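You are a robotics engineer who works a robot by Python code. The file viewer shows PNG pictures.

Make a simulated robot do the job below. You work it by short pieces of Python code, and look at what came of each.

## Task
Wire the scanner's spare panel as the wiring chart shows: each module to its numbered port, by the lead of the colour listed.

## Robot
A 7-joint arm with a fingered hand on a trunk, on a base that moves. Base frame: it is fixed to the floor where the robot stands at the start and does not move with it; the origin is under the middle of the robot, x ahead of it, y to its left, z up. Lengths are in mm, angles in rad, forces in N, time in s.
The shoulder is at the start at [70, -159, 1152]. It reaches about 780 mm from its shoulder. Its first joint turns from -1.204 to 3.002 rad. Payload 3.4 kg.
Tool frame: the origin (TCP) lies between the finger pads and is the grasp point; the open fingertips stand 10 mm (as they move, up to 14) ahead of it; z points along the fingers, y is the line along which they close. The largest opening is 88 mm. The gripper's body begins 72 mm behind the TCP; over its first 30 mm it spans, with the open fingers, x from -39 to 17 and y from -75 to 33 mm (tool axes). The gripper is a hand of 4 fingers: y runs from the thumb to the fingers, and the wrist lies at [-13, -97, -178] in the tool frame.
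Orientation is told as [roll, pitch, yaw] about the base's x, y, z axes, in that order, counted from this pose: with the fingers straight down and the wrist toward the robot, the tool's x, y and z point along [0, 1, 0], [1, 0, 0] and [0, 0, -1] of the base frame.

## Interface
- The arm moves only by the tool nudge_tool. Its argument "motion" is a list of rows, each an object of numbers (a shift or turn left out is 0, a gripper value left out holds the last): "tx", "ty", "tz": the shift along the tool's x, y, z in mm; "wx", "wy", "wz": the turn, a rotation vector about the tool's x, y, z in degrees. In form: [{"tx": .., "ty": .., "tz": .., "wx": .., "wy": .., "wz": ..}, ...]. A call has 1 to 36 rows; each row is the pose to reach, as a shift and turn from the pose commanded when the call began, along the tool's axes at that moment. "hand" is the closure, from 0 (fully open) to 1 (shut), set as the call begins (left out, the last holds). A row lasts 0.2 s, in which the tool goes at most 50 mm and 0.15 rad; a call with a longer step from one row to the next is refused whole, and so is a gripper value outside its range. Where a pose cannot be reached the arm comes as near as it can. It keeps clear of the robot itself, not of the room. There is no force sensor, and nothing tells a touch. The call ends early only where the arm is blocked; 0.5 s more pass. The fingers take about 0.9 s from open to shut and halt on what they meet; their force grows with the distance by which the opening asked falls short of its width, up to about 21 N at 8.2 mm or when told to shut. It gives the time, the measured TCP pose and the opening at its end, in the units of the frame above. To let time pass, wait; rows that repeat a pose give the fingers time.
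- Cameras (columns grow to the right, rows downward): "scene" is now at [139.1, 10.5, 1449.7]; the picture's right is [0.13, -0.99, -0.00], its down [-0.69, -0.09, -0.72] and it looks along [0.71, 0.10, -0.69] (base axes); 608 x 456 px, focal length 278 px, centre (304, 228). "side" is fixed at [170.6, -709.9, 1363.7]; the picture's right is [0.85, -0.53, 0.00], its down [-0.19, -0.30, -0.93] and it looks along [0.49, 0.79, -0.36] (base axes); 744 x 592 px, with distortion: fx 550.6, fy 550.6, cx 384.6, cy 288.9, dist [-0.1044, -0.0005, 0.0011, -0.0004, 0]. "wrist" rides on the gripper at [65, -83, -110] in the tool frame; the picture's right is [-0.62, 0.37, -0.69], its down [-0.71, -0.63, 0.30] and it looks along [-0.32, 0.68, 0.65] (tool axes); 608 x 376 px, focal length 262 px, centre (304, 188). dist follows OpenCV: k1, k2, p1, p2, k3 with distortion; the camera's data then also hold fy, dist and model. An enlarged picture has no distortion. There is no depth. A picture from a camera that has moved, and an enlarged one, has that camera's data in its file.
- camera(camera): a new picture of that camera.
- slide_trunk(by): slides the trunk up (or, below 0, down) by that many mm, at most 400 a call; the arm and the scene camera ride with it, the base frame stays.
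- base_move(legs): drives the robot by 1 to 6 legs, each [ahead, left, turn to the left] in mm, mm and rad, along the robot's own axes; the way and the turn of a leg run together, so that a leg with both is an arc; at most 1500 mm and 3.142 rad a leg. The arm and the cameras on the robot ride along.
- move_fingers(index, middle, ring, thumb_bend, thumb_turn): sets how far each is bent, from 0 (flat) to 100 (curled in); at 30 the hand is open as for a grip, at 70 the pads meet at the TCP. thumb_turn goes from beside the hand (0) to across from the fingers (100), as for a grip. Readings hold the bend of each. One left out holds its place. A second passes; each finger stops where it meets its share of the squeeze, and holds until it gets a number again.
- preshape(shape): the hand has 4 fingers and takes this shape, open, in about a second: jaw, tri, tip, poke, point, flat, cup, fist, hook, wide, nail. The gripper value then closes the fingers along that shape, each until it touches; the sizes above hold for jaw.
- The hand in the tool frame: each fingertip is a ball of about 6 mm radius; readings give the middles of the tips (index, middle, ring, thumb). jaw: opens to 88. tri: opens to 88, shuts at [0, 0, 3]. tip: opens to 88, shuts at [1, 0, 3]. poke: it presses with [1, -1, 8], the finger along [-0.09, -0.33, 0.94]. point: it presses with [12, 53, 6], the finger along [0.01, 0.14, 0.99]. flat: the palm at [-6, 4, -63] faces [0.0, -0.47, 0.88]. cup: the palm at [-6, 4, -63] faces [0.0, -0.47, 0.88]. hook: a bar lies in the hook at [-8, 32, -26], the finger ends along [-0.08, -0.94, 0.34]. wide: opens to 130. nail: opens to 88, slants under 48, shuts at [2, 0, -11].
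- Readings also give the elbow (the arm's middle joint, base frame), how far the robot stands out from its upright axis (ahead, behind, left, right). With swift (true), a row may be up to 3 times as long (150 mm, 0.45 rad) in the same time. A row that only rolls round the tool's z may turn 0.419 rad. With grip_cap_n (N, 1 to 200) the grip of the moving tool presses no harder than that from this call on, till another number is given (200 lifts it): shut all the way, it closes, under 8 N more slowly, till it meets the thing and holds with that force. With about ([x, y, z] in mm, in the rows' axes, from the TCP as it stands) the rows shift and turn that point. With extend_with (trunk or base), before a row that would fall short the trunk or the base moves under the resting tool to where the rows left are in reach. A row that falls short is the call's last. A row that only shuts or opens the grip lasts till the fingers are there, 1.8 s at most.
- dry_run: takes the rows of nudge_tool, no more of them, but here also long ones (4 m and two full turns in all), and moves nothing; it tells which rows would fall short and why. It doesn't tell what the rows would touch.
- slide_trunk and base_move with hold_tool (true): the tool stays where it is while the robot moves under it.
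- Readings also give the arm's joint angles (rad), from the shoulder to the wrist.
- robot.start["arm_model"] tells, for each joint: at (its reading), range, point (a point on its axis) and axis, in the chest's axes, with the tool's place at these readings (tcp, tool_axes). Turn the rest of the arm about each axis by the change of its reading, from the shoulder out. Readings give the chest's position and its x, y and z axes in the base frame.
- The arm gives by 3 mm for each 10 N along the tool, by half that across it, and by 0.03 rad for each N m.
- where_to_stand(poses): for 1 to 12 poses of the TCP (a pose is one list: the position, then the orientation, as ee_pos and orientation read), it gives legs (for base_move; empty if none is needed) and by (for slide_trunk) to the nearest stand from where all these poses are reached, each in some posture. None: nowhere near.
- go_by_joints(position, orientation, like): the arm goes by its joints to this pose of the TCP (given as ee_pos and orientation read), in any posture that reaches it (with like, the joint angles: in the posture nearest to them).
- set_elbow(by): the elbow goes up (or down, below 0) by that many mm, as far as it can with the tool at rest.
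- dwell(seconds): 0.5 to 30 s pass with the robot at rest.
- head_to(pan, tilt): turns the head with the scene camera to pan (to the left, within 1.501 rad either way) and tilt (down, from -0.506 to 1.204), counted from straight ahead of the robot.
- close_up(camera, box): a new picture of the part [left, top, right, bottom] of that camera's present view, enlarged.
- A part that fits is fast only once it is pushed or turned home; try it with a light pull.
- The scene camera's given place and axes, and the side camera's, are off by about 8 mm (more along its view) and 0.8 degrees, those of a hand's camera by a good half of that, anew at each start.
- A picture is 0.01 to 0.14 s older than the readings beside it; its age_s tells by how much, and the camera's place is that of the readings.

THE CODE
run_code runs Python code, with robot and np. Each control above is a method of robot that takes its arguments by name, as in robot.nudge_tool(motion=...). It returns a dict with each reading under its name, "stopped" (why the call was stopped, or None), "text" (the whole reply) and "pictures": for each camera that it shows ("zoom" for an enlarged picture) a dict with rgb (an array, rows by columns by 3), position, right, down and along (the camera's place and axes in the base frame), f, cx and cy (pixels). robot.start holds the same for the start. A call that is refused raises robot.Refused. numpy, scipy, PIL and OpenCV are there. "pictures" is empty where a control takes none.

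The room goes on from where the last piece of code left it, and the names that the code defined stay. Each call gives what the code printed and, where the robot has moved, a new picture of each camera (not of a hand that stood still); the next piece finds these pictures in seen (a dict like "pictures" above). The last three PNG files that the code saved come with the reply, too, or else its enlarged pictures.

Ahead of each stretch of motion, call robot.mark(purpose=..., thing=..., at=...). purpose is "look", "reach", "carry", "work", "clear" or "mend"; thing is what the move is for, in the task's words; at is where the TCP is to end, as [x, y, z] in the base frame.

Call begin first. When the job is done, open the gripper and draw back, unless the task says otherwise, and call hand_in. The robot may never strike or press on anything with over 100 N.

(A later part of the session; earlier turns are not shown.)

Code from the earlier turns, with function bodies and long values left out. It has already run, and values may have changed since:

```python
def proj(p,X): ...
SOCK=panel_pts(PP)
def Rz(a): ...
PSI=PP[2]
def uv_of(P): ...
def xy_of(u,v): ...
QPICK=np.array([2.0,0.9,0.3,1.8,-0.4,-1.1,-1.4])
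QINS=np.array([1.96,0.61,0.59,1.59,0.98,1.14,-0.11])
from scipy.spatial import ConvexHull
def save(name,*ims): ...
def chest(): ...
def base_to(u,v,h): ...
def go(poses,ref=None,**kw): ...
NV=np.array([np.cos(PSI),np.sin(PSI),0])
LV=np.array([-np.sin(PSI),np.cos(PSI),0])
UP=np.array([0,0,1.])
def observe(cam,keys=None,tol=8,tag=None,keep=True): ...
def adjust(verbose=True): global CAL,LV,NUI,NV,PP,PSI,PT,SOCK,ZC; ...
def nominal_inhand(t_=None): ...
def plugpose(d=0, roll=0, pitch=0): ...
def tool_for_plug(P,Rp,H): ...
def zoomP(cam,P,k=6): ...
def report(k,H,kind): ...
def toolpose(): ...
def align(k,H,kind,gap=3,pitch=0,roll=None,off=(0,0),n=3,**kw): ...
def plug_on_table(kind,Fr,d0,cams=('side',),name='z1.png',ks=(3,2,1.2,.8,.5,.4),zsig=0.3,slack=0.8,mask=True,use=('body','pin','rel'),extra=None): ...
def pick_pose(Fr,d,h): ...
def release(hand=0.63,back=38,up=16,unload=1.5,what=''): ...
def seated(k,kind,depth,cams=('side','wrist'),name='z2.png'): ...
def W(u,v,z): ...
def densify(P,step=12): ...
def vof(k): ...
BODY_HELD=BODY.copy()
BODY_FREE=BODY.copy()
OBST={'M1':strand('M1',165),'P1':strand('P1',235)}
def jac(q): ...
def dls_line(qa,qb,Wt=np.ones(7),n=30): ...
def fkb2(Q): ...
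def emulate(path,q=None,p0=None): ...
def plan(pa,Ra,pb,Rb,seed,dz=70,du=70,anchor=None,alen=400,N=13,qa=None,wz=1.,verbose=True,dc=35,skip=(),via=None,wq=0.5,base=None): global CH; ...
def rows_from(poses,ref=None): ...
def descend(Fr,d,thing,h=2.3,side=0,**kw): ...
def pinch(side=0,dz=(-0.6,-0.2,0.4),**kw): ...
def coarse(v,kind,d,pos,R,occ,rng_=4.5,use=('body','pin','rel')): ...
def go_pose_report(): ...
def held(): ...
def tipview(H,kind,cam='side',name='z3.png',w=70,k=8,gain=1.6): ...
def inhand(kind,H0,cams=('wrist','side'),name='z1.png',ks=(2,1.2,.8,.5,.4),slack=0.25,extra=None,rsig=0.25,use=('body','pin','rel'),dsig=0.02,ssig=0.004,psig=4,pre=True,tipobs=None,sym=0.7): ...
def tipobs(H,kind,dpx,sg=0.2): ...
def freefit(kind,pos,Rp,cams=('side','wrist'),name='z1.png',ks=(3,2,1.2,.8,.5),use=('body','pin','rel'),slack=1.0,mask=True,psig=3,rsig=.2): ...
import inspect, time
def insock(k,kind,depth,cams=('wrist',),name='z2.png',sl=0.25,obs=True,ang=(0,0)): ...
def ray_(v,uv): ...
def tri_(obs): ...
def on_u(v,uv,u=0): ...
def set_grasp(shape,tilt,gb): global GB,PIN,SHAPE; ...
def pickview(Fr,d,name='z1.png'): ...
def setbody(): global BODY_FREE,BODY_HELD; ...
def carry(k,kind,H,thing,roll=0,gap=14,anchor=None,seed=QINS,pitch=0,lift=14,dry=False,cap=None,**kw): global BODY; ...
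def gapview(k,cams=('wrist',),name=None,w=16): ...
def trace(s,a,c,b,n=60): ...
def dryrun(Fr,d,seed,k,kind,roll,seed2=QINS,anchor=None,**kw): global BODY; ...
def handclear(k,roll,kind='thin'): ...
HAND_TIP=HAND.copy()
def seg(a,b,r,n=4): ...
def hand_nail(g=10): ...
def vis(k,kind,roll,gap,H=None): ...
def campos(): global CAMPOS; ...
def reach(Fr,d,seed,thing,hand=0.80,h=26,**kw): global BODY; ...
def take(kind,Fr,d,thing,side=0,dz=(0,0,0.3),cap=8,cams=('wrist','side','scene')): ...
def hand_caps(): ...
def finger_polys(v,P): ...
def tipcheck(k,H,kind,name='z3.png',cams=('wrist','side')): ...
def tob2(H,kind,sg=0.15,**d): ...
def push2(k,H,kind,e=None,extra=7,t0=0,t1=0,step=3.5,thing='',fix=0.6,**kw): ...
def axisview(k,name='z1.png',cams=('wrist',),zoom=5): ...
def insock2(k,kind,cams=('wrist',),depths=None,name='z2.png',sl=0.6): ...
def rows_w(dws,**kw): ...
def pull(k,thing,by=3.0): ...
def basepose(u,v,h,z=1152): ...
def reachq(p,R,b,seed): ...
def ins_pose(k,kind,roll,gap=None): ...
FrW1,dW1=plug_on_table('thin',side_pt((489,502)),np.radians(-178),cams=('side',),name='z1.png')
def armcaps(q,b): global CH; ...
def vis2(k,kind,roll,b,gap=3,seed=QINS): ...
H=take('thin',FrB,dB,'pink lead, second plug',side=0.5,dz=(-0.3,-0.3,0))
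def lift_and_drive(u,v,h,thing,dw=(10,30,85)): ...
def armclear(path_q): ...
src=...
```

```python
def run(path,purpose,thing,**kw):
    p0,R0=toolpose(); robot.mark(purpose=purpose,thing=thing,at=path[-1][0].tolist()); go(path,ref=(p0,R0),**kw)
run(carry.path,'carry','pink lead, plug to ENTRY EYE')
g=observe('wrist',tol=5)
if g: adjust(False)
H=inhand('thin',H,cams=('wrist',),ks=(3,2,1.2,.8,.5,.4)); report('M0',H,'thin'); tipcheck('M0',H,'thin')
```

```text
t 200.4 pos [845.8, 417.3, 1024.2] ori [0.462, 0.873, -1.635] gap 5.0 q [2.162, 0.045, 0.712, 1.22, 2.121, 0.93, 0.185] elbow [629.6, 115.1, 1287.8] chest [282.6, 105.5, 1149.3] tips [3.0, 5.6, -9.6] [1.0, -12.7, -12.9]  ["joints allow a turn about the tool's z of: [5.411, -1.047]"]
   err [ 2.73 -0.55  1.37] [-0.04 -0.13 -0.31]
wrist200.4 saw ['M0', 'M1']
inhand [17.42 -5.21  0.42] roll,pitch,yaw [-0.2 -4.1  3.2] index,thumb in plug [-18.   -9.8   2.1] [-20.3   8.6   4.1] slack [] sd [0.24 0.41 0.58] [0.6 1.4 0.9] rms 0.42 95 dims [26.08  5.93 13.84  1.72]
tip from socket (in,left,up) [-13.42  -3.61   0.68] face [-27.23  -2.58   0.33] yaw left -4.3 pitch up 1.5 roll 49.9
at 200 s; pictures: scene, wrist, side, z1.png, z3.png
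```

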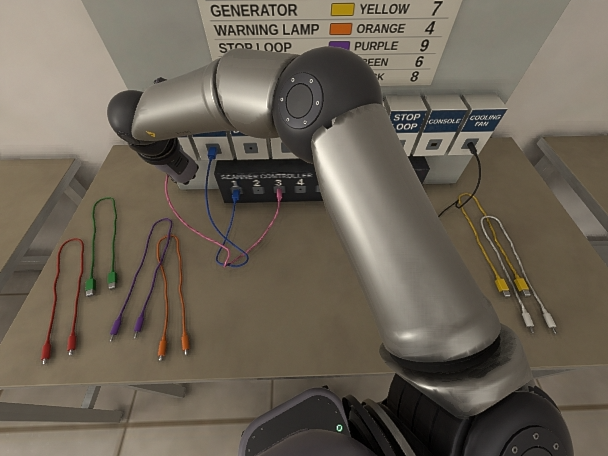

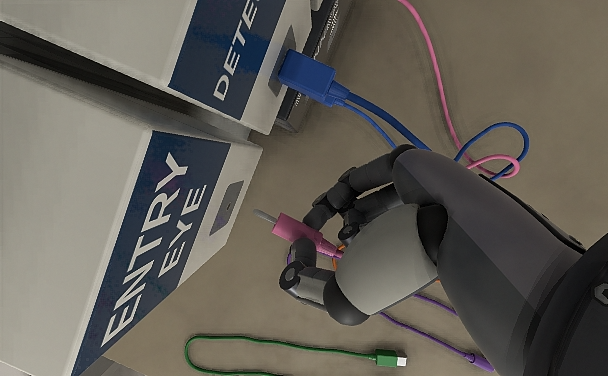

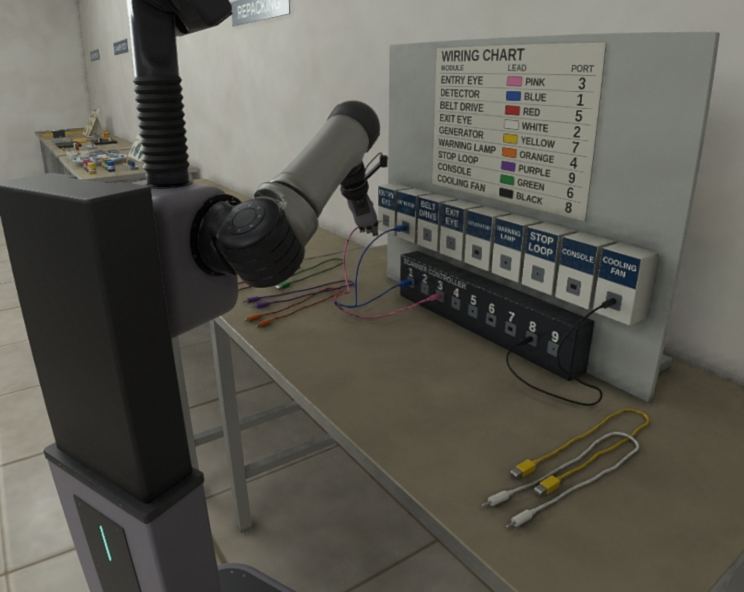

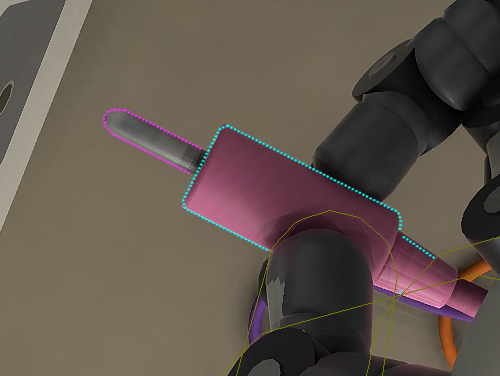

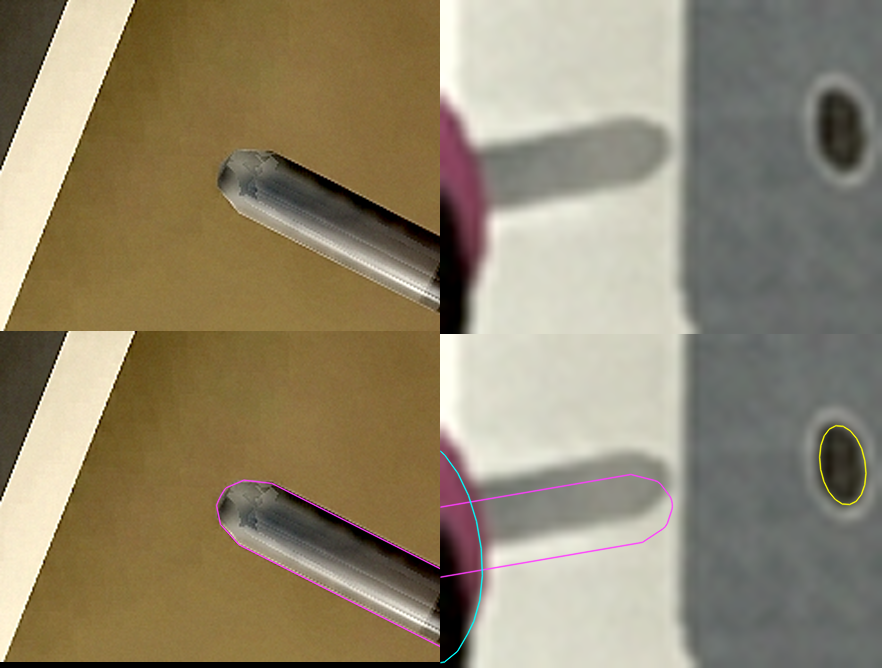

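```python
tob=tob2(H,'thin',side=(-1,-25))
H=inhand('thin',H,cams=('wrist',),tipobs=tob,pre=False,ks=(1.2,.8,.5,.4))
H=inhand('thin',H,cams=('wrist','side'),pre=False,ks=(.8,.5,.4),slack=0.12); report('M0',H,'thin')
robot.mark(purpose='carry',thing='pink lead, plug to ENTRY EYE',at=(toolpose()[0]+NV*11).tolist())
align('M0',H,'thin',gap=2.5,n=3)
g=observe('wrist',tol=5)
if g: adjust(False)
H=inhand('thin',H,cams=('wrist','side'),pre=False,ks=(1.2,.8,.5,.4),slack=0.12); report('M0',H,'thin'); tipcheck('M0',H,'thin')
```

```text
inhand [17.7  -5.74 -0.39] roll,pitch,yaw [-0.2 -5.6  4.2] index,thumb in plug [-18.  -10.1   1.7] [-20.    8.4   3.8] slack [] sd [0.15 0.17 0.22] [0.6 1.  0.7] rms 0.48 96 dims [26.03  5.91 13.81  1.72]
inhand [17.79 -5.8  -0.41] roll,pitch,yaw [-0.3 -4.9  3.7] index,thumb in plug [-18.1 -10.3   1.4] [-20.1   8.2   3.5] slack [ 0.16 -0.01] sd [0.08 0.09 0.12] [0.6 0.5 0.4] rms 0.58 123 dims [26.    5.9  13.8   1.71]
tip from socket (in,left,up) [-13.51  -3.98   1.92] face [-27.31  -2.89   1.36] yaw left -4.5 pitch up 2.3 roll 49.8
t 201.5 pos [856.5, 418.6, 1023.7] ori [0.393, 0.869, -1.607] gap 4.7 q [2.103, 0.08, 0.763, 1.133, 2.15, 0.97, 0.016] elbow [640.3, 109.9, 1275.9] chest [282.6, 105.6, 1149.3] tips [3.0, 5.6, -9.6] [1.0, -12.7, -12.9]  ["joints allow a turn about the tool's z of: [3.84, -3.316]"]
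   err [ 0.68 -0.04  1.69] [0.06 0.14 0.26]
wrist201.5 saw ['M0', 'M1']
inhand [17.13 -6.26 -0.27] roll,pitch,yaw [-0.3 -6.1  6.7] index,thumb in plug [-18.1  -9.8   2.2] [-19.1   8.7   4.3] slack [-0.01 -0.02] sd [0.15 0.16 0.2 ] [0.6 1.  0.7] rms 0.70 100 dims [26.01  5.9  13.8   1.7 ]
tip from socket (in,left,up) [-3.17  0.65  0.15] face [-17.     0.37  -0.6 ] yaw left 1.2 pitch up 3.1 roll 49.9
at 201 s; pictures: scene, wrist, side, z1.png, z3.png
```

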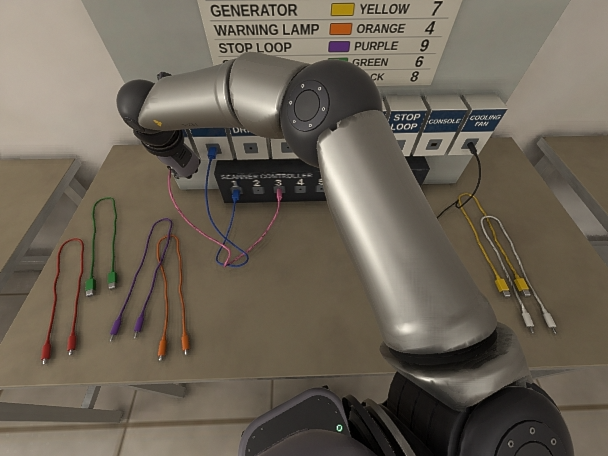

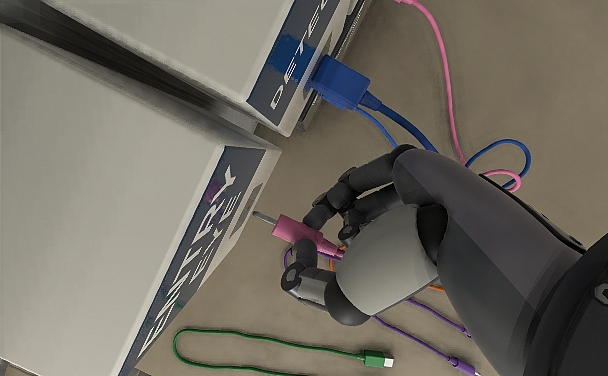

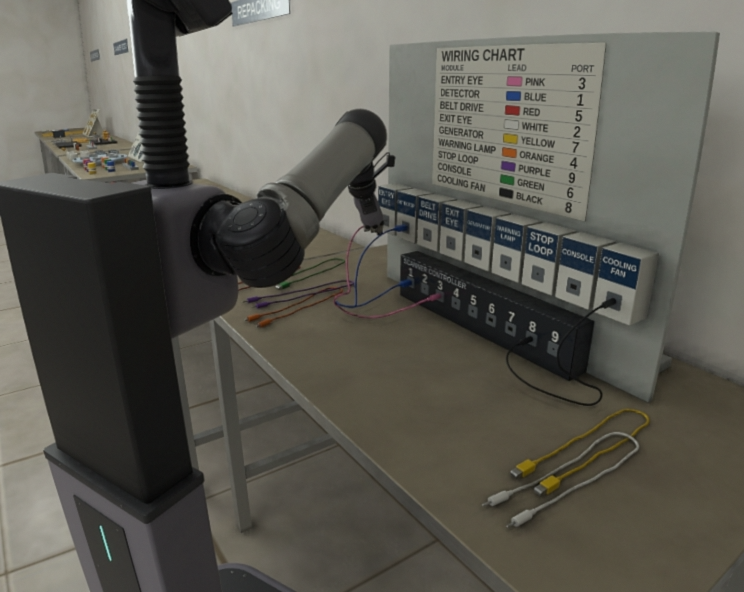

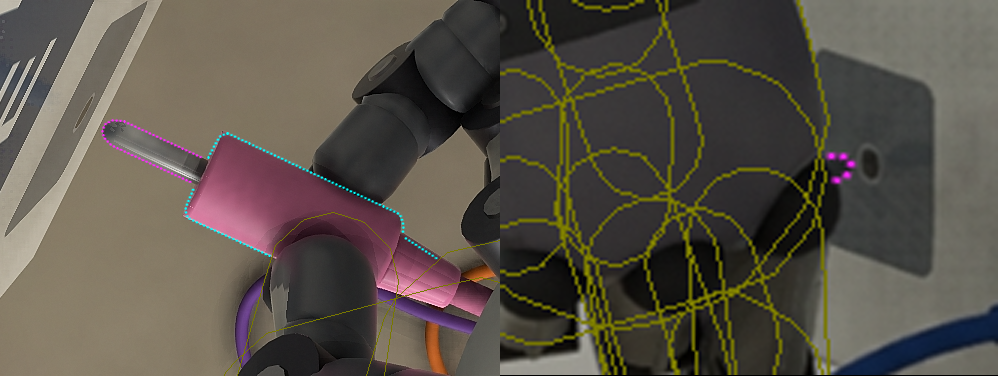

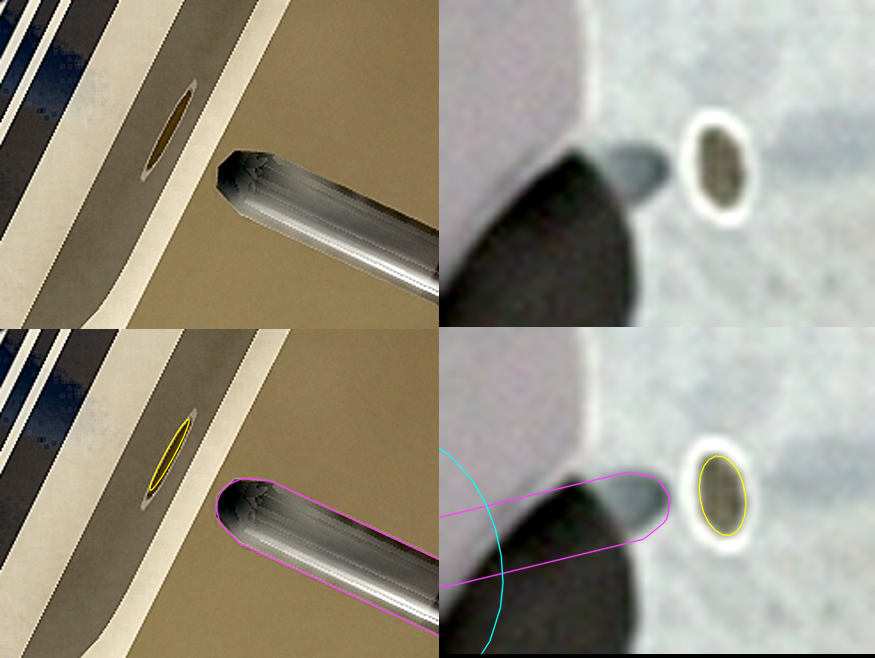

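```python
push2('M0',H,'thin',e=[-3.2,0.15,0.0],extra=11,t0=-1.8,t1=-1.8,thing='pink lead, plug into ENTRY EYE',grip_cap_n=200)
axisview('M0',name='z1.png',cams=('wrist','side'))
```

```text
t 203.9 pos [876.8, 420.9, 1026.3] ori [0.348, 0.865, -1.65] gap 2.7 q [2.014, 0.058, 0.798, 0.934, 2.189, 1.056, -0.105] elbow [645.7, 123.5, 1254.4] chest [279.2, 104.9, 1151.8] tips [3.0, 5.6, -9.6] [-1.5, -10.8, -12.1]  ["joints allow a turn about the tool's z of: [3.665, -5.411]"]
   lag (in,left,up) [ 6.13  1.4  -1.16] camera u 29.1
at 204 s; pictures: scene, wrist, side, z1.png
```

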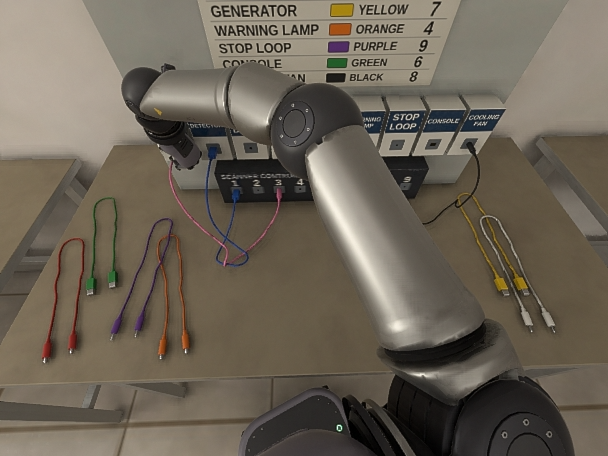

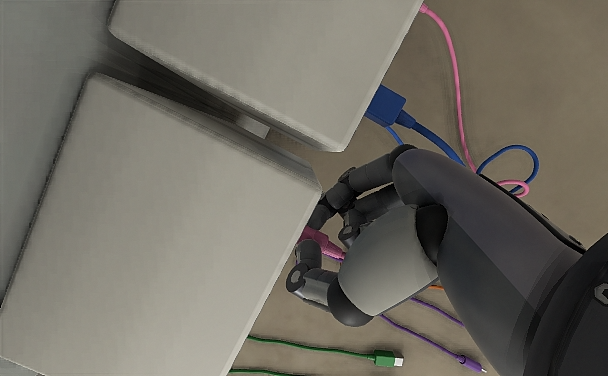

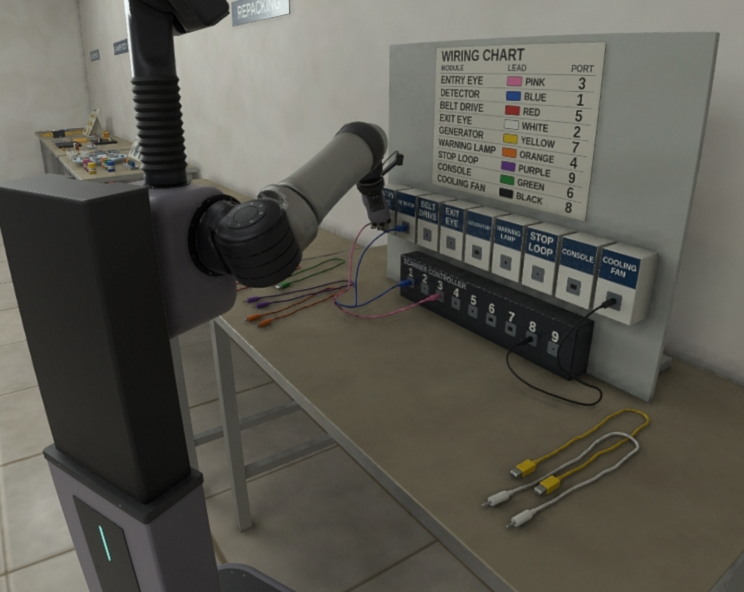

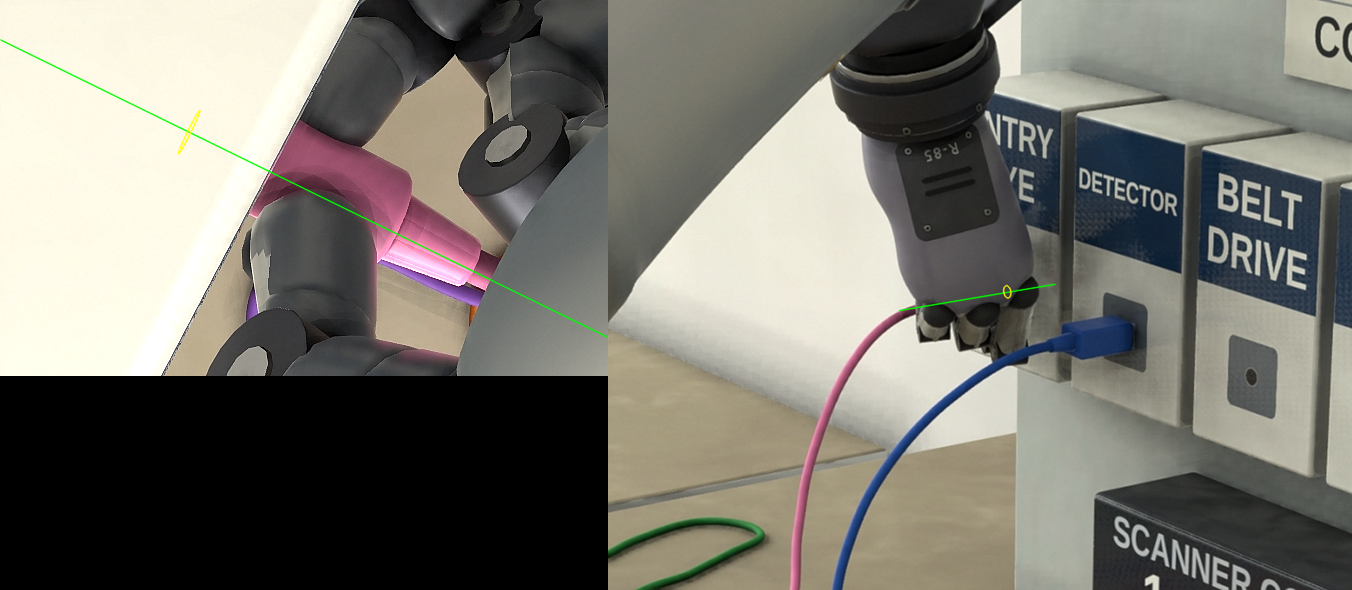

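```python
_fp=finger_polys
def modpolys(v,P):
    out=list(_fp(v,P))
    if v.get('cam')=='wrist' and uv_of(v['position'])[0]>-1 and P[2]>990:
        v0=uv_of(P)[1]; X=np.array([W(u_,v0+dv,1114) for u_ in (-0.6,45) for dv in (-45,45)]); uv=proj(v,X); out.append(uv[ConvexHull(uv).vertices])
    return out
finger_polys=modpolys
Hs=insock('M0','thin',13.5,obs=False,sl=0.5,name='z1.png')
pull('M0','pink lead, light pull at ENTRY EYE',by=2.6)
Hs=insock('M0','thin',13.5,obs=False,sl=0.5,name='z3.png')
```

```text
insock M0 depth 15.59 gap -1.74 pitch up,yaw left [0.5 1.4] slack [ 0.06 -0.14] rms 0.33 15 index,thumb in plug [-14.9  -8.6  -4.6] [-18.1   2.2   8.4]
t 204.9 pos [875.8, 420.0, 1026.0] ori [0.352, 0.864, -1.647] gap 2.7 q [2.035, 0.068, 0.794, 0.979, 2.178, 1.04, -0.077] elbow [646.8, 118.6, 1260.5] chest [282.4, 105.8, 1151.1] tips [3.0, 5.6, -9.6] [-0.8, -12.0, -12.3]  ["joints allow a turn about the tool's z of: [3.665, -5.236]"]
went [-2.07  1.04 -0.23] lag [-0.5 -0.6 -0.1] camera u 26.2
insock M0 depth 14.63 gap -0.78 pitch up,yaw left [0.5 2. ] slack [-0.53  1.18] rms 0.82 21 index,thumb in plug [-16.1  -7.3  -4.8] [-18.6   3.8   9.4]
at 205 s; pictures: scene, wrist, side, z1.png, z2.png, z3.png
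```

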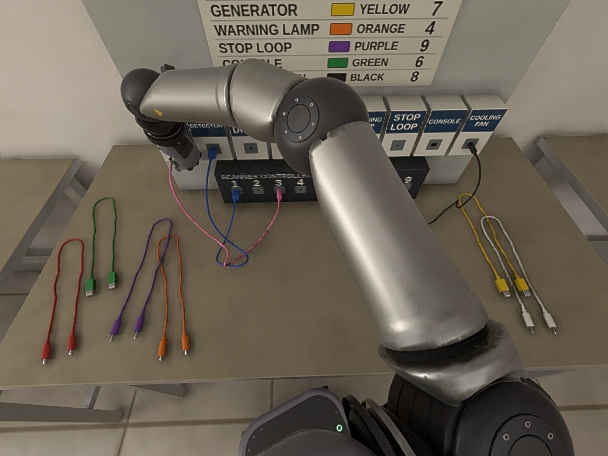

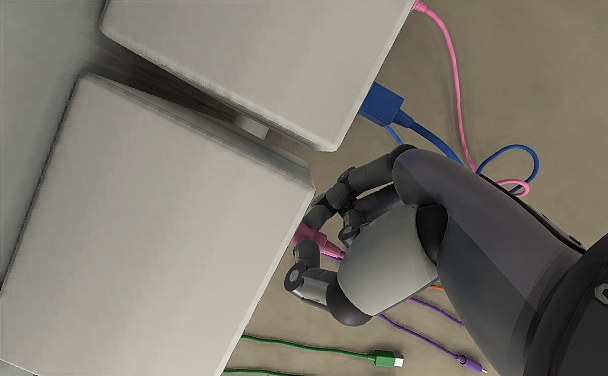

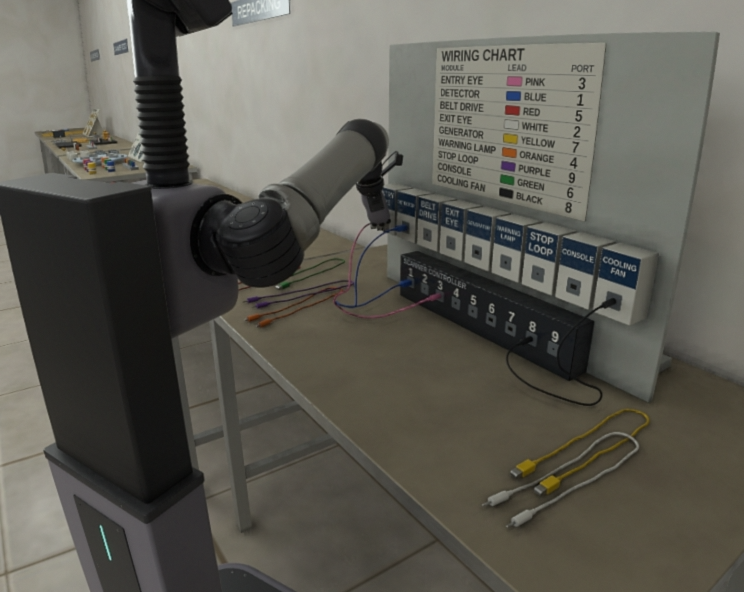

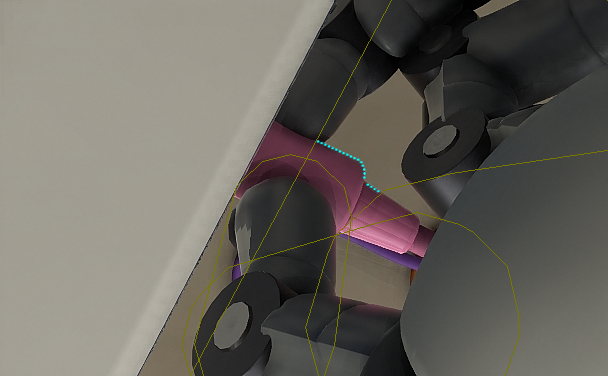

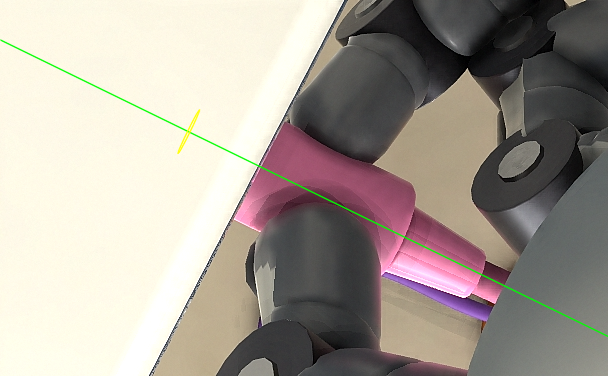

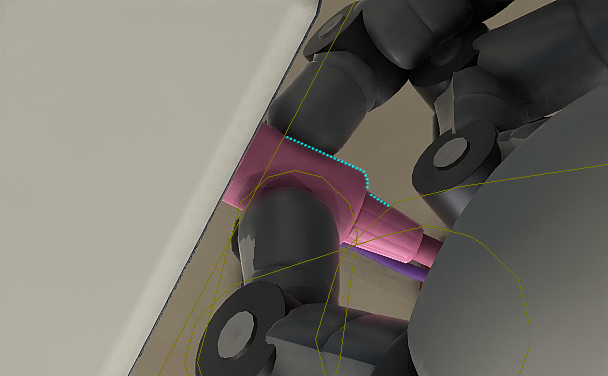

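```python
release(hand=0.74,back=42,up=22,unload=0.3,what='pink lead, plug in ENTRY EYE')
seated('M0','thin',13.8,cams=('side',),name='z2.png')
axisview('M0',name='z1.png',cams=('wrist','side'))
s=zoomP('side',W(-100,220,930),4); c=zoomP('scene',W(-100,220,930),3); save('z3.png',s['rgb'],c['rgb'])
```

```text
t 207.4 pos [834.6, 401.2, 1040.4] ori [0.353, 0.867, -1.646] gap 23.3 q [2.206, 0.138, 0.754, 1.295, 2.173, 0.965, 0.07] elbow [635.8, 91.0, 1298.8] chest [282.4, 105.8, 1152.1] tips [2.1, 18.2, -9.9] [0.5, -18.7, -11.0]  ["joints allow a turn about the tool's z of: [3.665, -3.491]"]
   err [0.26 1.17 2.43] [ 0.15 -0.02  0.16]
seated M0 depth 14.52 gap -0.67 pitch,yaw [-0.1 -0.4] slack [-0.02 -0.09] rms 0.43 39
at 207 s; pictures: scene, wrist, side, z2.png, z1.png, z3.png
```

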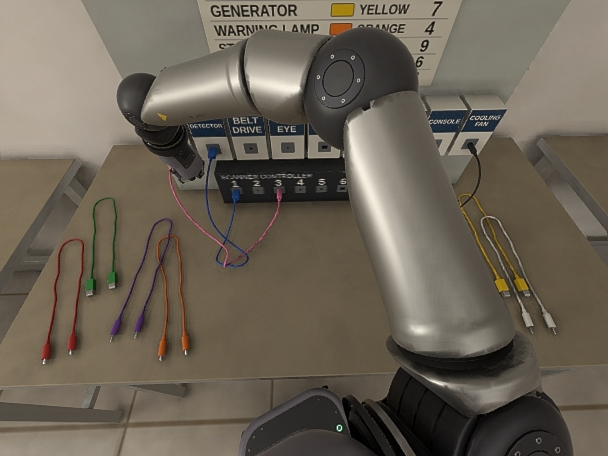

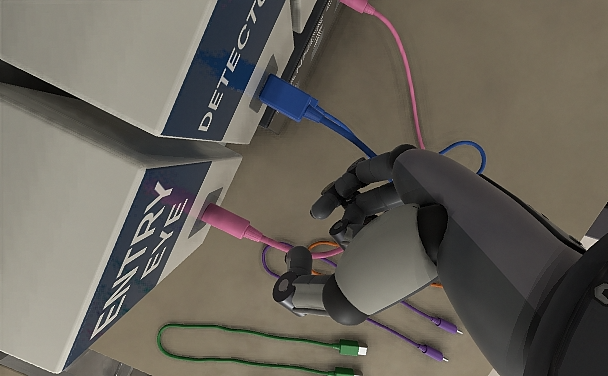

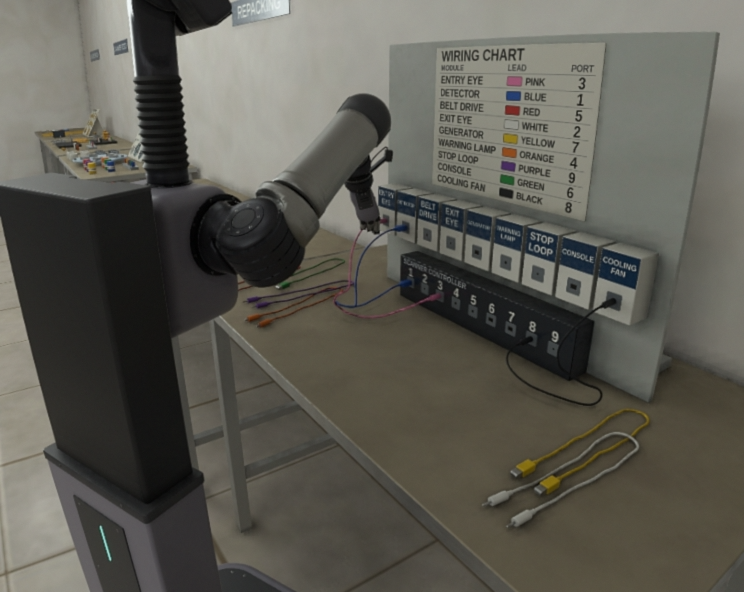

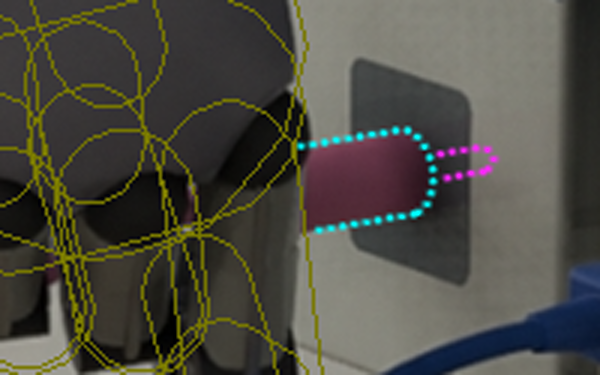

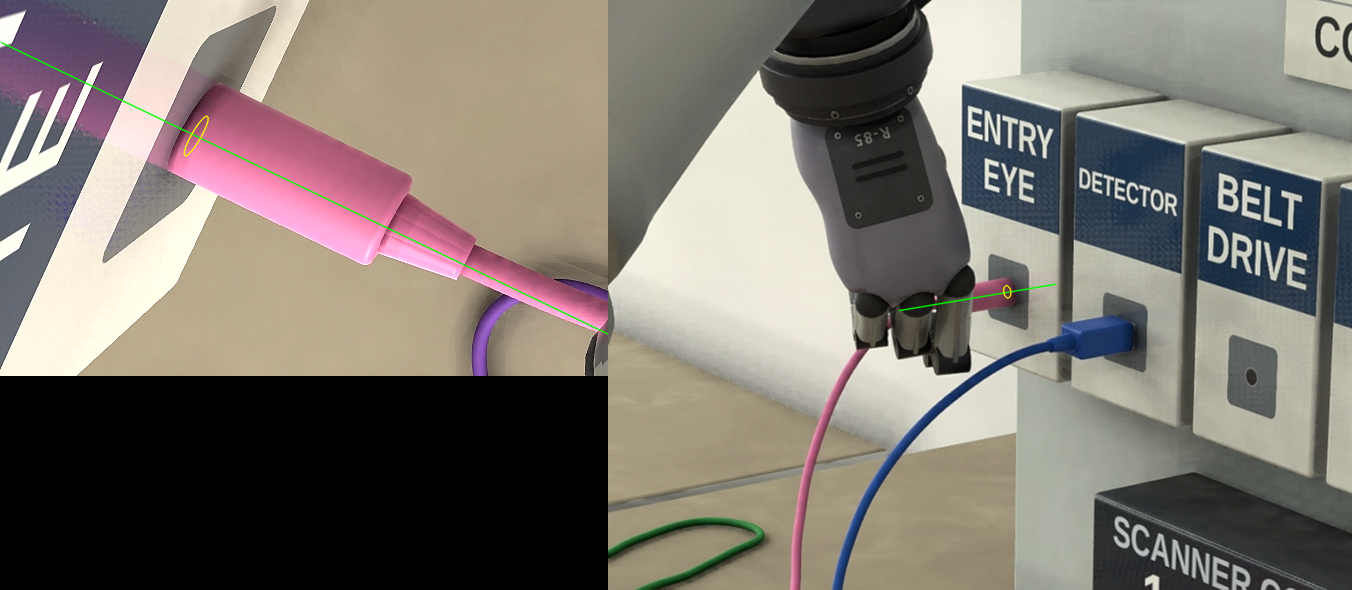

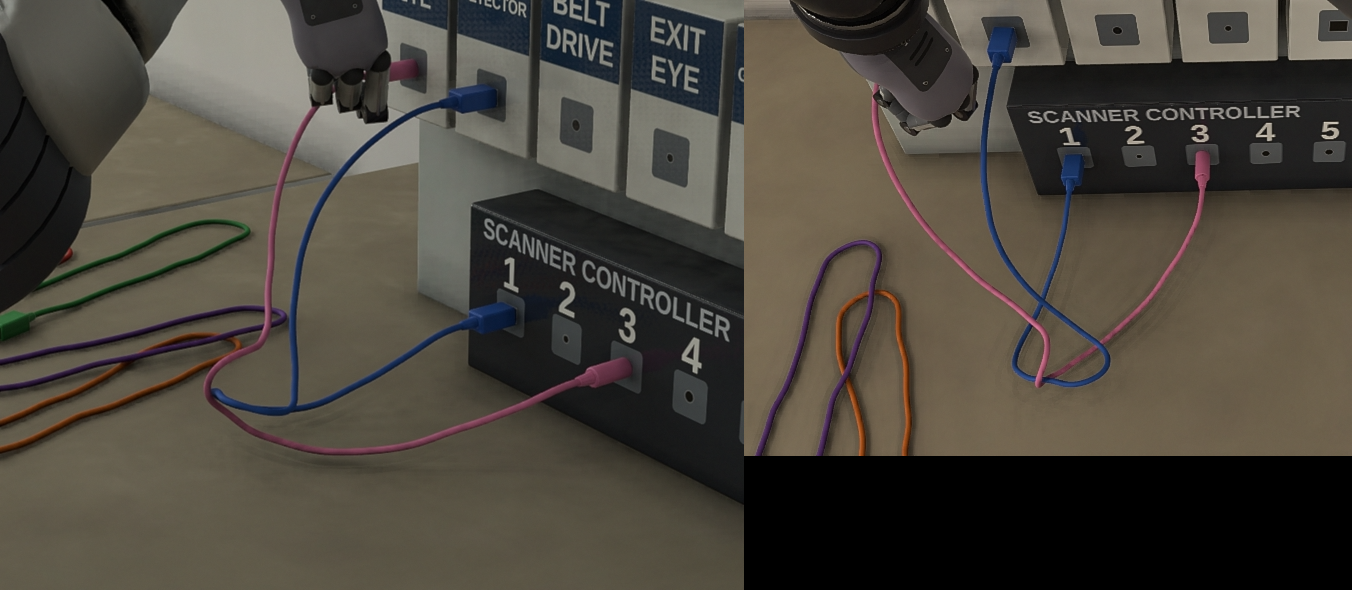

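```python
off=np.array([744,0])
Xp=trace(s,[(628,367),(590,380),(520,407),(430,440),(340,452),(280,443),(235,422),(208,392),(215,368),(255,347),(268,325),(271,250),(281,180),(312,110)],c,np.array([(1202,157),(1201,190),(1190,240),(1160,290),(1110,340),(1070,367),(1040,384),(1046,360),(1042,330),(1000,295),(935,240),(893,175),(877,120),(876,92)])-off)
Xb=trace(s,[(512,314),(470,323),(420,350),(350,392),(290,411),(240,408),(215,393),(235,406),(290,409),(294,340),(301,260),(325,190),(375,135),(445,102),(495,94)],c,np.array([(1073,158),(1070,195),(1058,255),(1035,315),(1017,362),(1035,380),(1080,384),(1108,358),(1080,330),(1035,295),(997,240),(985,170),(990,105),(998,62),(1002,33)])-off)
del OBST['M1'],OBST['P1']
OBST['pink']=np.r_[Xp,densify([Xp[-1],SOCK['M0']-NV*40,SOCK['M0']])]; OBST['blue']=Xb
def plugpts(k,r):
    return np.array([SOCK[k]-NV*x+(r-3)*(np.cos(a)*LV+np.sin(a)*UP) for x in (3,10,17,24) for a in np.arange(8)*np.pi/4])
OBST['plugs']=np.r_[plugpts('P1',8),plugpts('P3',6),plugpts('M1',8),plugpts('M0',6),plugpts('P8',6),plugpts('M8',6)]
def hclear(k,roll,g=11,gaps=(-5,10,25,45)):
    from scipy.spatial import cKDTree
    Hd=hand_nail(g) if SHAPE=='nail' else HAND_TIP; Rp=plugpose(0,np.radians(roll)); out={}
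    for n,O in OBST.items():
        t_=cKDTree(O); best=(999,)
        for gp in gaps:
            p2,R2=tool_for_plug(SOCK[k]-NV*gp,Rp,nominal_inhand()); d=t_.query(p2+Hd[:,:3]@R2.T)[0]-Hd[:,3]-2.5; i=d.argmin()
            if d[i]<best[0]: best=(int(d[i].round()),gp,tuple(int(x) for x in Hd[i,:3]))
        if best[0]<30: out[n]=best
    return out
set_grasp('nail',35,19); setbody()
for roll in (15,25,30,35,40,45,55,65): print(roll,hclear('P2',roll),vis2('P2','thin',roll,chest()))
```

```text
[(0, 108, 897), (-43, 110, 893), (-78, 117, 887), (-109, 137, 872), (-135, 161, 863), (-162, 185, 861), (-188, 208, 870), (-212, 217, 898), (-186, 214, 917), (-154, 247, 915), (-135, 275, 935), (-116, 298, 957), (-98, 311, 990), (-76, 318, 1016)]
[(3, 218, 896), (-47, 218, 893), (-85, 225, 878), (-123, 239, 861), (-166, 246, 864), (-214, 207, 899), (-200, 174, 899), (-168, 201, 909), (-146, 230, 929), (-127, 245, 963), (-105, 246, 997), (-72, 242, 1021), (-26, 240, 1032)]
15 {'pink': (6, -5, (2, 38, -32)), 'blue': (-1, -5, (-13, -62, -130)), 'plugs': (2, -5, (69, -92, -119))} 0.64/1.3 s7 c-23
25 {'pink': (1, -5, (2, 38, -32)), 'blue': (17, -5, (-13, -62, -130)), 'plugs': (-1, -5, (2, 38, -32))} 0.77/1.4 s9 c-25
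30 {'pink': (-2, 25, (2, 38, -32)), 'blue': (27, -5, (-13, -62, -130)), 'plugs': (-1, -5, (2, 38, -32))} 0.83/1.5 s10 c-22
35 {'pink': (-3, 45, (2, 38, -32)), 'plugs': (0, -5, (2, 38, -32))} 0.88/1.5 s10 c-30
40 {'pink': (-6, 45, (2, 38, -32)), 'plugs': (1, -5, (2, 32, -42))} 0.84/1.6 s7 c-32
45 {'pink': (-5, 45, (2, 38, -32)), 'plugs': (1, -5, (2, 32, -42))} 0.81/1.6 s6 c-39
55 {'pink': (-6, 45, (2, 32, -42)), 'plugs': (4, -5, (2, 27, -52))} 0.75/1.7 s6 c-26
65 {'pink': (-7, 25, (2, 27, -52)), 'plugs': (6, -5, (2, 27, -52))} 0.71/1.7 s11 c-5
at 207 s; pictures: none, as the robot has not moved
```

```python
HAND=hand_nail(16)
FrW1,dW1=plug_on_table('thin',FrW1,dW1,cams=('side','scene'),name='z1.png')
BODY=BODY_FREE; p0,R0=toolpose(); p1,R1=pick_pose(FrW1,dW1,26)
pathW=plan(p0,R0,p1,R1,QPICK,verbose=1,via=[(0.2,W(-170,280,1070),0.3),(0.45,W(-240,80,1040),0.2)]); armclear(plan.em); print(plan.clear[2].round()); qa=plan.em[-1]
print(robot.dry_run(motion=rows_from(pathW[:36],(p0,R0)))['text'][:200])
BODY=BODY_HELD; p2,R2=ins_pose('P2','thin',23,gap=16); pa,Ra=pick_pose(FrW1,dW1,16)
pp=plan(pa,Ra,p2,R2,QINS,qa=qa,verbose=1,dz=95); armclear(plan.em); print(plan.clear[2].round())
```

```text
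plug [ 587.95 -320.55  855.7 ] uv [-346. -397.] deg -182.4 scale 0.011 slack [-0.33  0.34] sd [0.21 0.19 0.24 0.  ] rms 0.80 210
rows 31 cost 34.2 q end [ 2.9   1.34 -1.18  0.97 -0.12 -1.69 -2.22] emulated [ 2.14  2.02  0.91  0.97  1.87  2.08 -4.87] min margin -1.87 min clear z 24 u 16 lead 4
   0 [-60. 306.] 1040.0 dir [ 0.98  0.15 -0.16] clear z 168 u 16 lead 4 
   5 [-161.  298.] 1044.0 dir [0.8  0.6  0.06] clear z 161 u 91 lead 33 
   10 [-212.  218.] 987.0 dir [0.29 0.89 0.35] clear z 110 u 149 lead 39 
   15 [-239.   88.] 942.0 dir [-0.38  0.87  0.33] clear z 74 u 135 lead 77 
   20 [-268. -110.] 948.0 dir [-0.85  0.42  0.33] clear z 83 u 91 lead 76 
   25 [-303. -320.] 988.0 dir [-0.95  0.09  0.3 ] clear z 128 u 113 lead 89 
   30 [-332. -399.] 872.0 dir [-1.    0.04  0.  ] clear z 24 u 180 lead 166 
arm clear of leads [105. 120. 121. 134. 143. 181. 125.  57.  59. 140. 170.] min 41 of panel min 86
[  4.   8.  19.  27.  30.  33.  35.  36.  36.  39.  39.  39.  42.  42.  55.  77. 104. 133. 125. 102.  76.  53.  37.  38.  59.  89. 114. 132. 149. 161. 166.]
would fall short: row 21, 22, 23, 24, 25, 26, 27, 28, 29, 30, 31 (row 21: joint 1, 6, 7 at its end (1 is at the shoulder); short by 16.0 mm and 0.035 rad; another posture of the arm reaches the last p
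rows 26 cost 7.4 q end [1.88 0.38 0.83 1.58 1.36 1.27 0.4 ] emulated [ 3.73  3.08 -0.4   1.58 -0.32  1.95 -0.65] min margin -1.80 min clear z 15 u 14 lead -1
   0 [-329. -393.] 864.0 dir [-1.    0.07  0.01] clear z 15 u 179 lead 163 
   4 [-286. -308.] 887.0 dir [-0.88  0.47  0.  ] clear z 32 u 166 lead 92 
   8 [-240. -208.] 905.0 dir [-0.55  0.83 -0.1 ] clear z 47 u 161 lead 72 
   12 [-195. -100.] 916.0 dir [-0.04  0.98 -0.18] clear z 57 u 134 lead 82 
   16 [-147.   19.] 914.0 dir [ 0.48  0.86 -0.19] clear z 57 u 114 lead 119 
   20 [-97. 122.] 904.0 dir [ 0.87  0.49 -0.09] clear z 47 u 68 lead 19 
   24 [-47. 163.] 893.0 dir [ 1.    0.09 -0.01] clear z 35 u 17 lead -0 
   25 [-44. 165.] 892.0 dir [1.   0.06 0.  ] clear z 34 u 14 lead -1 
arm clear of leads [165. 109.  71.  82. 137. 180. 143.  78.  24.] min 19 of panel min 83
[163. 148. 128. 109.  92.  79.  71.  68.  72.  70.  68.  72.  82.  93. 109. 128. 119.  90.  64.  39.  19.   6.  -0.   0.  -0.  -1.]
at 207 s; pictures: scene, wrist, side, z1.png
```

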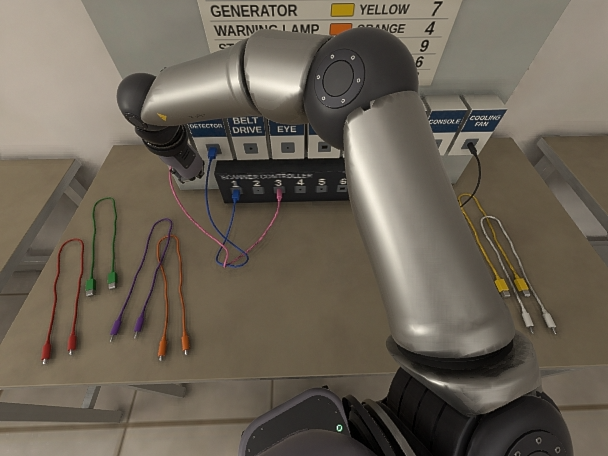

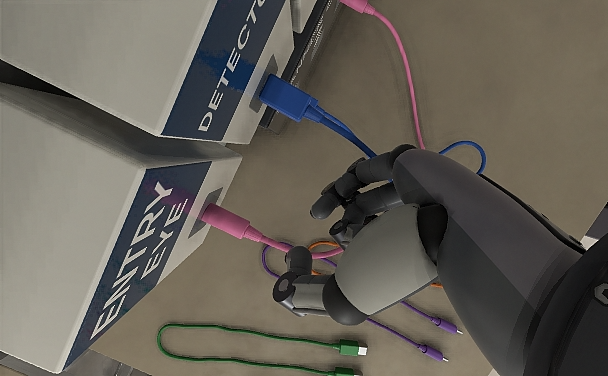

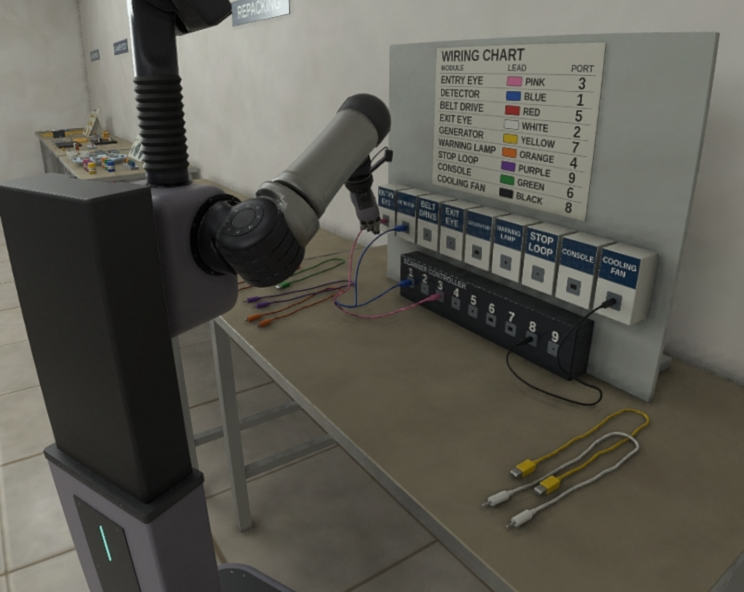

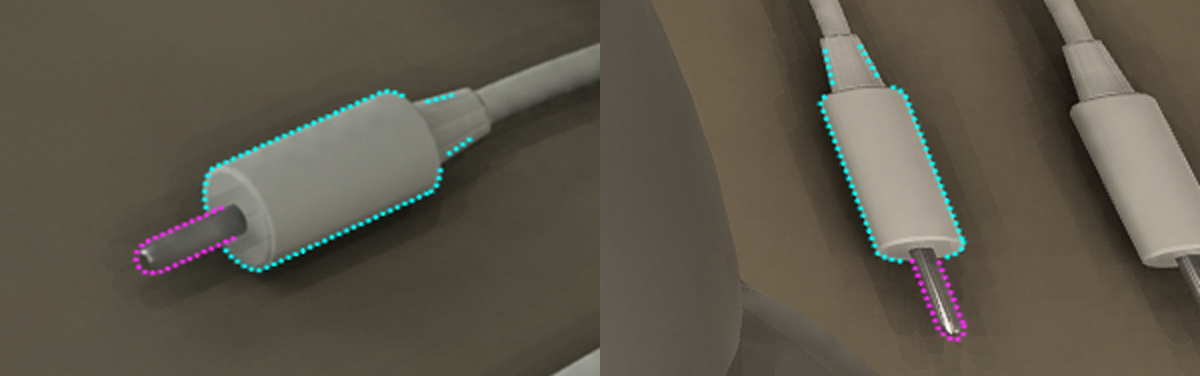

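```python
import io,contextlib
BODY=BODY_FREE
for kw in (dict(via=[(0.25,W(-190,260,1070),0.3)],wq=0.1),dict(via=[(0.25,W(-190,260,1070),0.3),(0.55,W(-280,0,1000),0.2)],wq=2,N=15),dict(via=[(0.25,W(-190,260,1070),0.3),(0.6,W(-300,-100,980),0.2)],wq=0.5,dz=90)):
    t0=time.time(); pathW=plan(p0,R0,p1,R1,QPICK,verbose=.1,**kw); print('   ',robot.dry_run(motion=rows_from(pathW[:36],(p0,R0)))['text'][:60],round(time.time()-t0)); print(plan.q[::25].round(2))
for h in (0.2,0.3,0.42):
    for v in (-60,-20,10,45):
        b=basepose(-625,v,h); print(h,v,'W1 %.2f'%reachq(*pick_pose(FrW1,dW1,2),b,QPICK)[0],reachq(*pick_pose(FrW1,dW1,2),b,QPICK)[1].round(2),'P2',vis2('P2','thin',23,b),'M3',vis2('M3','thin',20,b))
```

```text
rows 31 cost 33.9 q end [ 2.89  1.34 -1.18  0.97 -0.12 -1.69 -2.22] emulated [ 2.09  2.    0.91  0.97  1.91  2.06 -4.88] min margin -1.88 min clear z 24 u 16 lead 4
    would fall short: row 21, 22, 23, 24, 25, 26, 27, 28, 29, 30 20
[[ 2.21  0.14  0.75  1.31  2.17  0.96  0.08]
 [ 2.33  0.43  0.77  1.8   2.01  0.52  0.01]
 [ 2.33  0.63  0.6   2.09  1.67  0.07 -0.15]
 [ 2.43  0.66  0.25  2.19  1.2  -0.21 -0.43]
 [ 2.53  0.65 -0.12  2.14  0.73 -0.56 -0.71]
 [ 2.58  0.68 -0.41  1.97  0.34 -1.   -0.99]
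 [ 2.64  0.77 -0.65  1.72  0.06 -1.44 -1.29]
 [ 2.78  0.92 -0.92  1.41 -0.1  -1.75 -1.68]
 [ 2.89  1.34 -1.18  0.97 -0.12 -1.69 -2.22]]
rows 31 cost 34.3 q end [ 2.88  1.34 -1.17  0.97 -0.11 -1.69 -2.22] emulated [ 2.11  2.01  0.91  0.97  1.9   2.07 -4.88] min margin -1.87 min clear z 24 u 16 lead 4
    would fall short: row 21, 22, 23, 24, 25, 26, 27, 28, 29, 30 22
[[ 2.21  0.14  0.75  1.31  2.17  0.96  0.08]
 [ 2.32  0.44  0.77  1.8   2.01  0.51  0.  ]
 [ 2.33  0.63  0.6   2.09  1.66  0.06 -0.15]
 [ 2.44  0.66  0.24  2.2   1.19 -0.22 -0.43]
 [ 2.54  0.65 -0.14  2.15  0.72 -0.57 -0.72]
 [ 2.59  0.68 -0.43  1.97  0.33 -1.   -1.  ]
 [ 2.63  0.77 -0.65  1.71  0.04 -1.43 -1.3 ]
 [ 2.75  0.93 -0.9   1.4  -0.11 -1.74 -1.69]
 [ 2.88  1.34 -1.17  0.97 -0.11 -1.69 -2.22]]
rows 31 cost 27.6 q end [ 2.89  1.34 -1.17  0.97 -0.12 -1.69 -2.22] emulated [ 2.92  1.34 -1.19  0.97 -0.13 -1.69 -2.21] min margin 0.05 min clear z 24 u 16 lead 4
    would fall short: row 17, 18, 19, 20, 21, 22, 23, 24, 25, 26 18
[[ 2.21  0.14  0.75  1.31  2.17  0.96  0.08]
 [ 2.34  0.45  0.76  1.82  1.97  0.48 -0.02]
 [ 2.35  0.69  0.57  2.13  1.55 -0.01 -0.24]
 [ 2.42  0.83  0.19  2.21  1.01 -0.42 -0.54]
 [ 2.54  0.96 -0.2   2.11  0.54 -0.91 -0.83]
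 [ 2.67  1.   -0.57  1.91  0.24 -1.39 -1.11]
 [ 2.72  1.01 -0.88  1.62  0.06 -1.69 -1.39]
 [ 2.8   1.07 -1.09  1.27 -0.08 -1.78 -1.76]
 [ 2.89  1.34 -1.17  0.97 -0.12 -1.69 -2.22]]
0.2 -60 W1 0.61 [ 2.35  1.01 -0.5   1.5  -0.01 -1.3  -2.04] P2 -1.00/0.4 s8 c-13 M3 0.39/1.1 s3 c-23
0.2 -20 W1 0.59 [ 2.31  1.09 -0.48  1.34 -0.06 -1.42 -2.07] P2 0.24/0.8 s8 c-36 M3 0.51/1.2 s3 c-16
0.2 10 W1 0.49 [ 2.27  1.17 -0.41  1.19 -0.13 -1.51 -2.07] P2 0.36/1.0 s8 c-42 M3 0.60/1.3 s3 c-16
0.2 45 W1 0.35 [ 2.12  1.31 -0.13  0.97 -0.3  -1.66 -2.04] P2 0.47/1.1 s8 c-29 M3 0.65/1.5 s3 c-17
0.3 -60 W1 0.59 [ 2.38  1.   -0.71  1.51  0.13 -1.31 -2.19] P2 0.22/0.6 s8 c-28 M3 0.52/1.2 s3 c-16
0.3 -20 W1 0.59 [ 2.34  1.08 -0.71  1.34  0.09 -1.42 -2.21] P2 0.40/0.9 s8 c-40 M3 0.61/1.4 s3 c-14
0.3 10 W1 0.49 [ 2.3   1.16 -0.66  1.18  0.04 -1.51 -2.21] P2 0.49/1.1 s8 c-32 M3 0.63/1.5 s3 c-17
0.3 45 W1 0.36 [ 2.22  1.29 -0.51  0.96 -0.08 -1.64 -2.19] P2 0.59/1.3 s8 c-26 M3 0.65/1.6 s3 c-17
0.42 -60 W1 0.57 [ 2.4   1.03 -0.92  1.5   0.26 -1.34 -2.34] P2 0.43/0.9 s8 c-34 M3 0.59/1.3 s3 c-11
0.42 -20 W1 0.56 [ 2.36  1.12 -0.93  1.32  0.23 -1.45 -2.35] P2 0.56/1.1 s8 c-29 M3 0.62/1.5 s3 c-16
0.42 10 W1 0.46 [ 2.32  1.2  -0.9   1.16  0.2  -1.54 -2.36] P2 0.64/1.3 s8 c-21 M3 0.63/1.6 s3 c-17
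0.42 45 W1 0.34 [ 2.24  1.33 -0.79  0.92  0.13 -1.67 -2.34] P2 0.74/1.4 s8 c-24 M3 0.62/1.7 s3 c-17
at 207 s; pictures: scene, wrist, side
```

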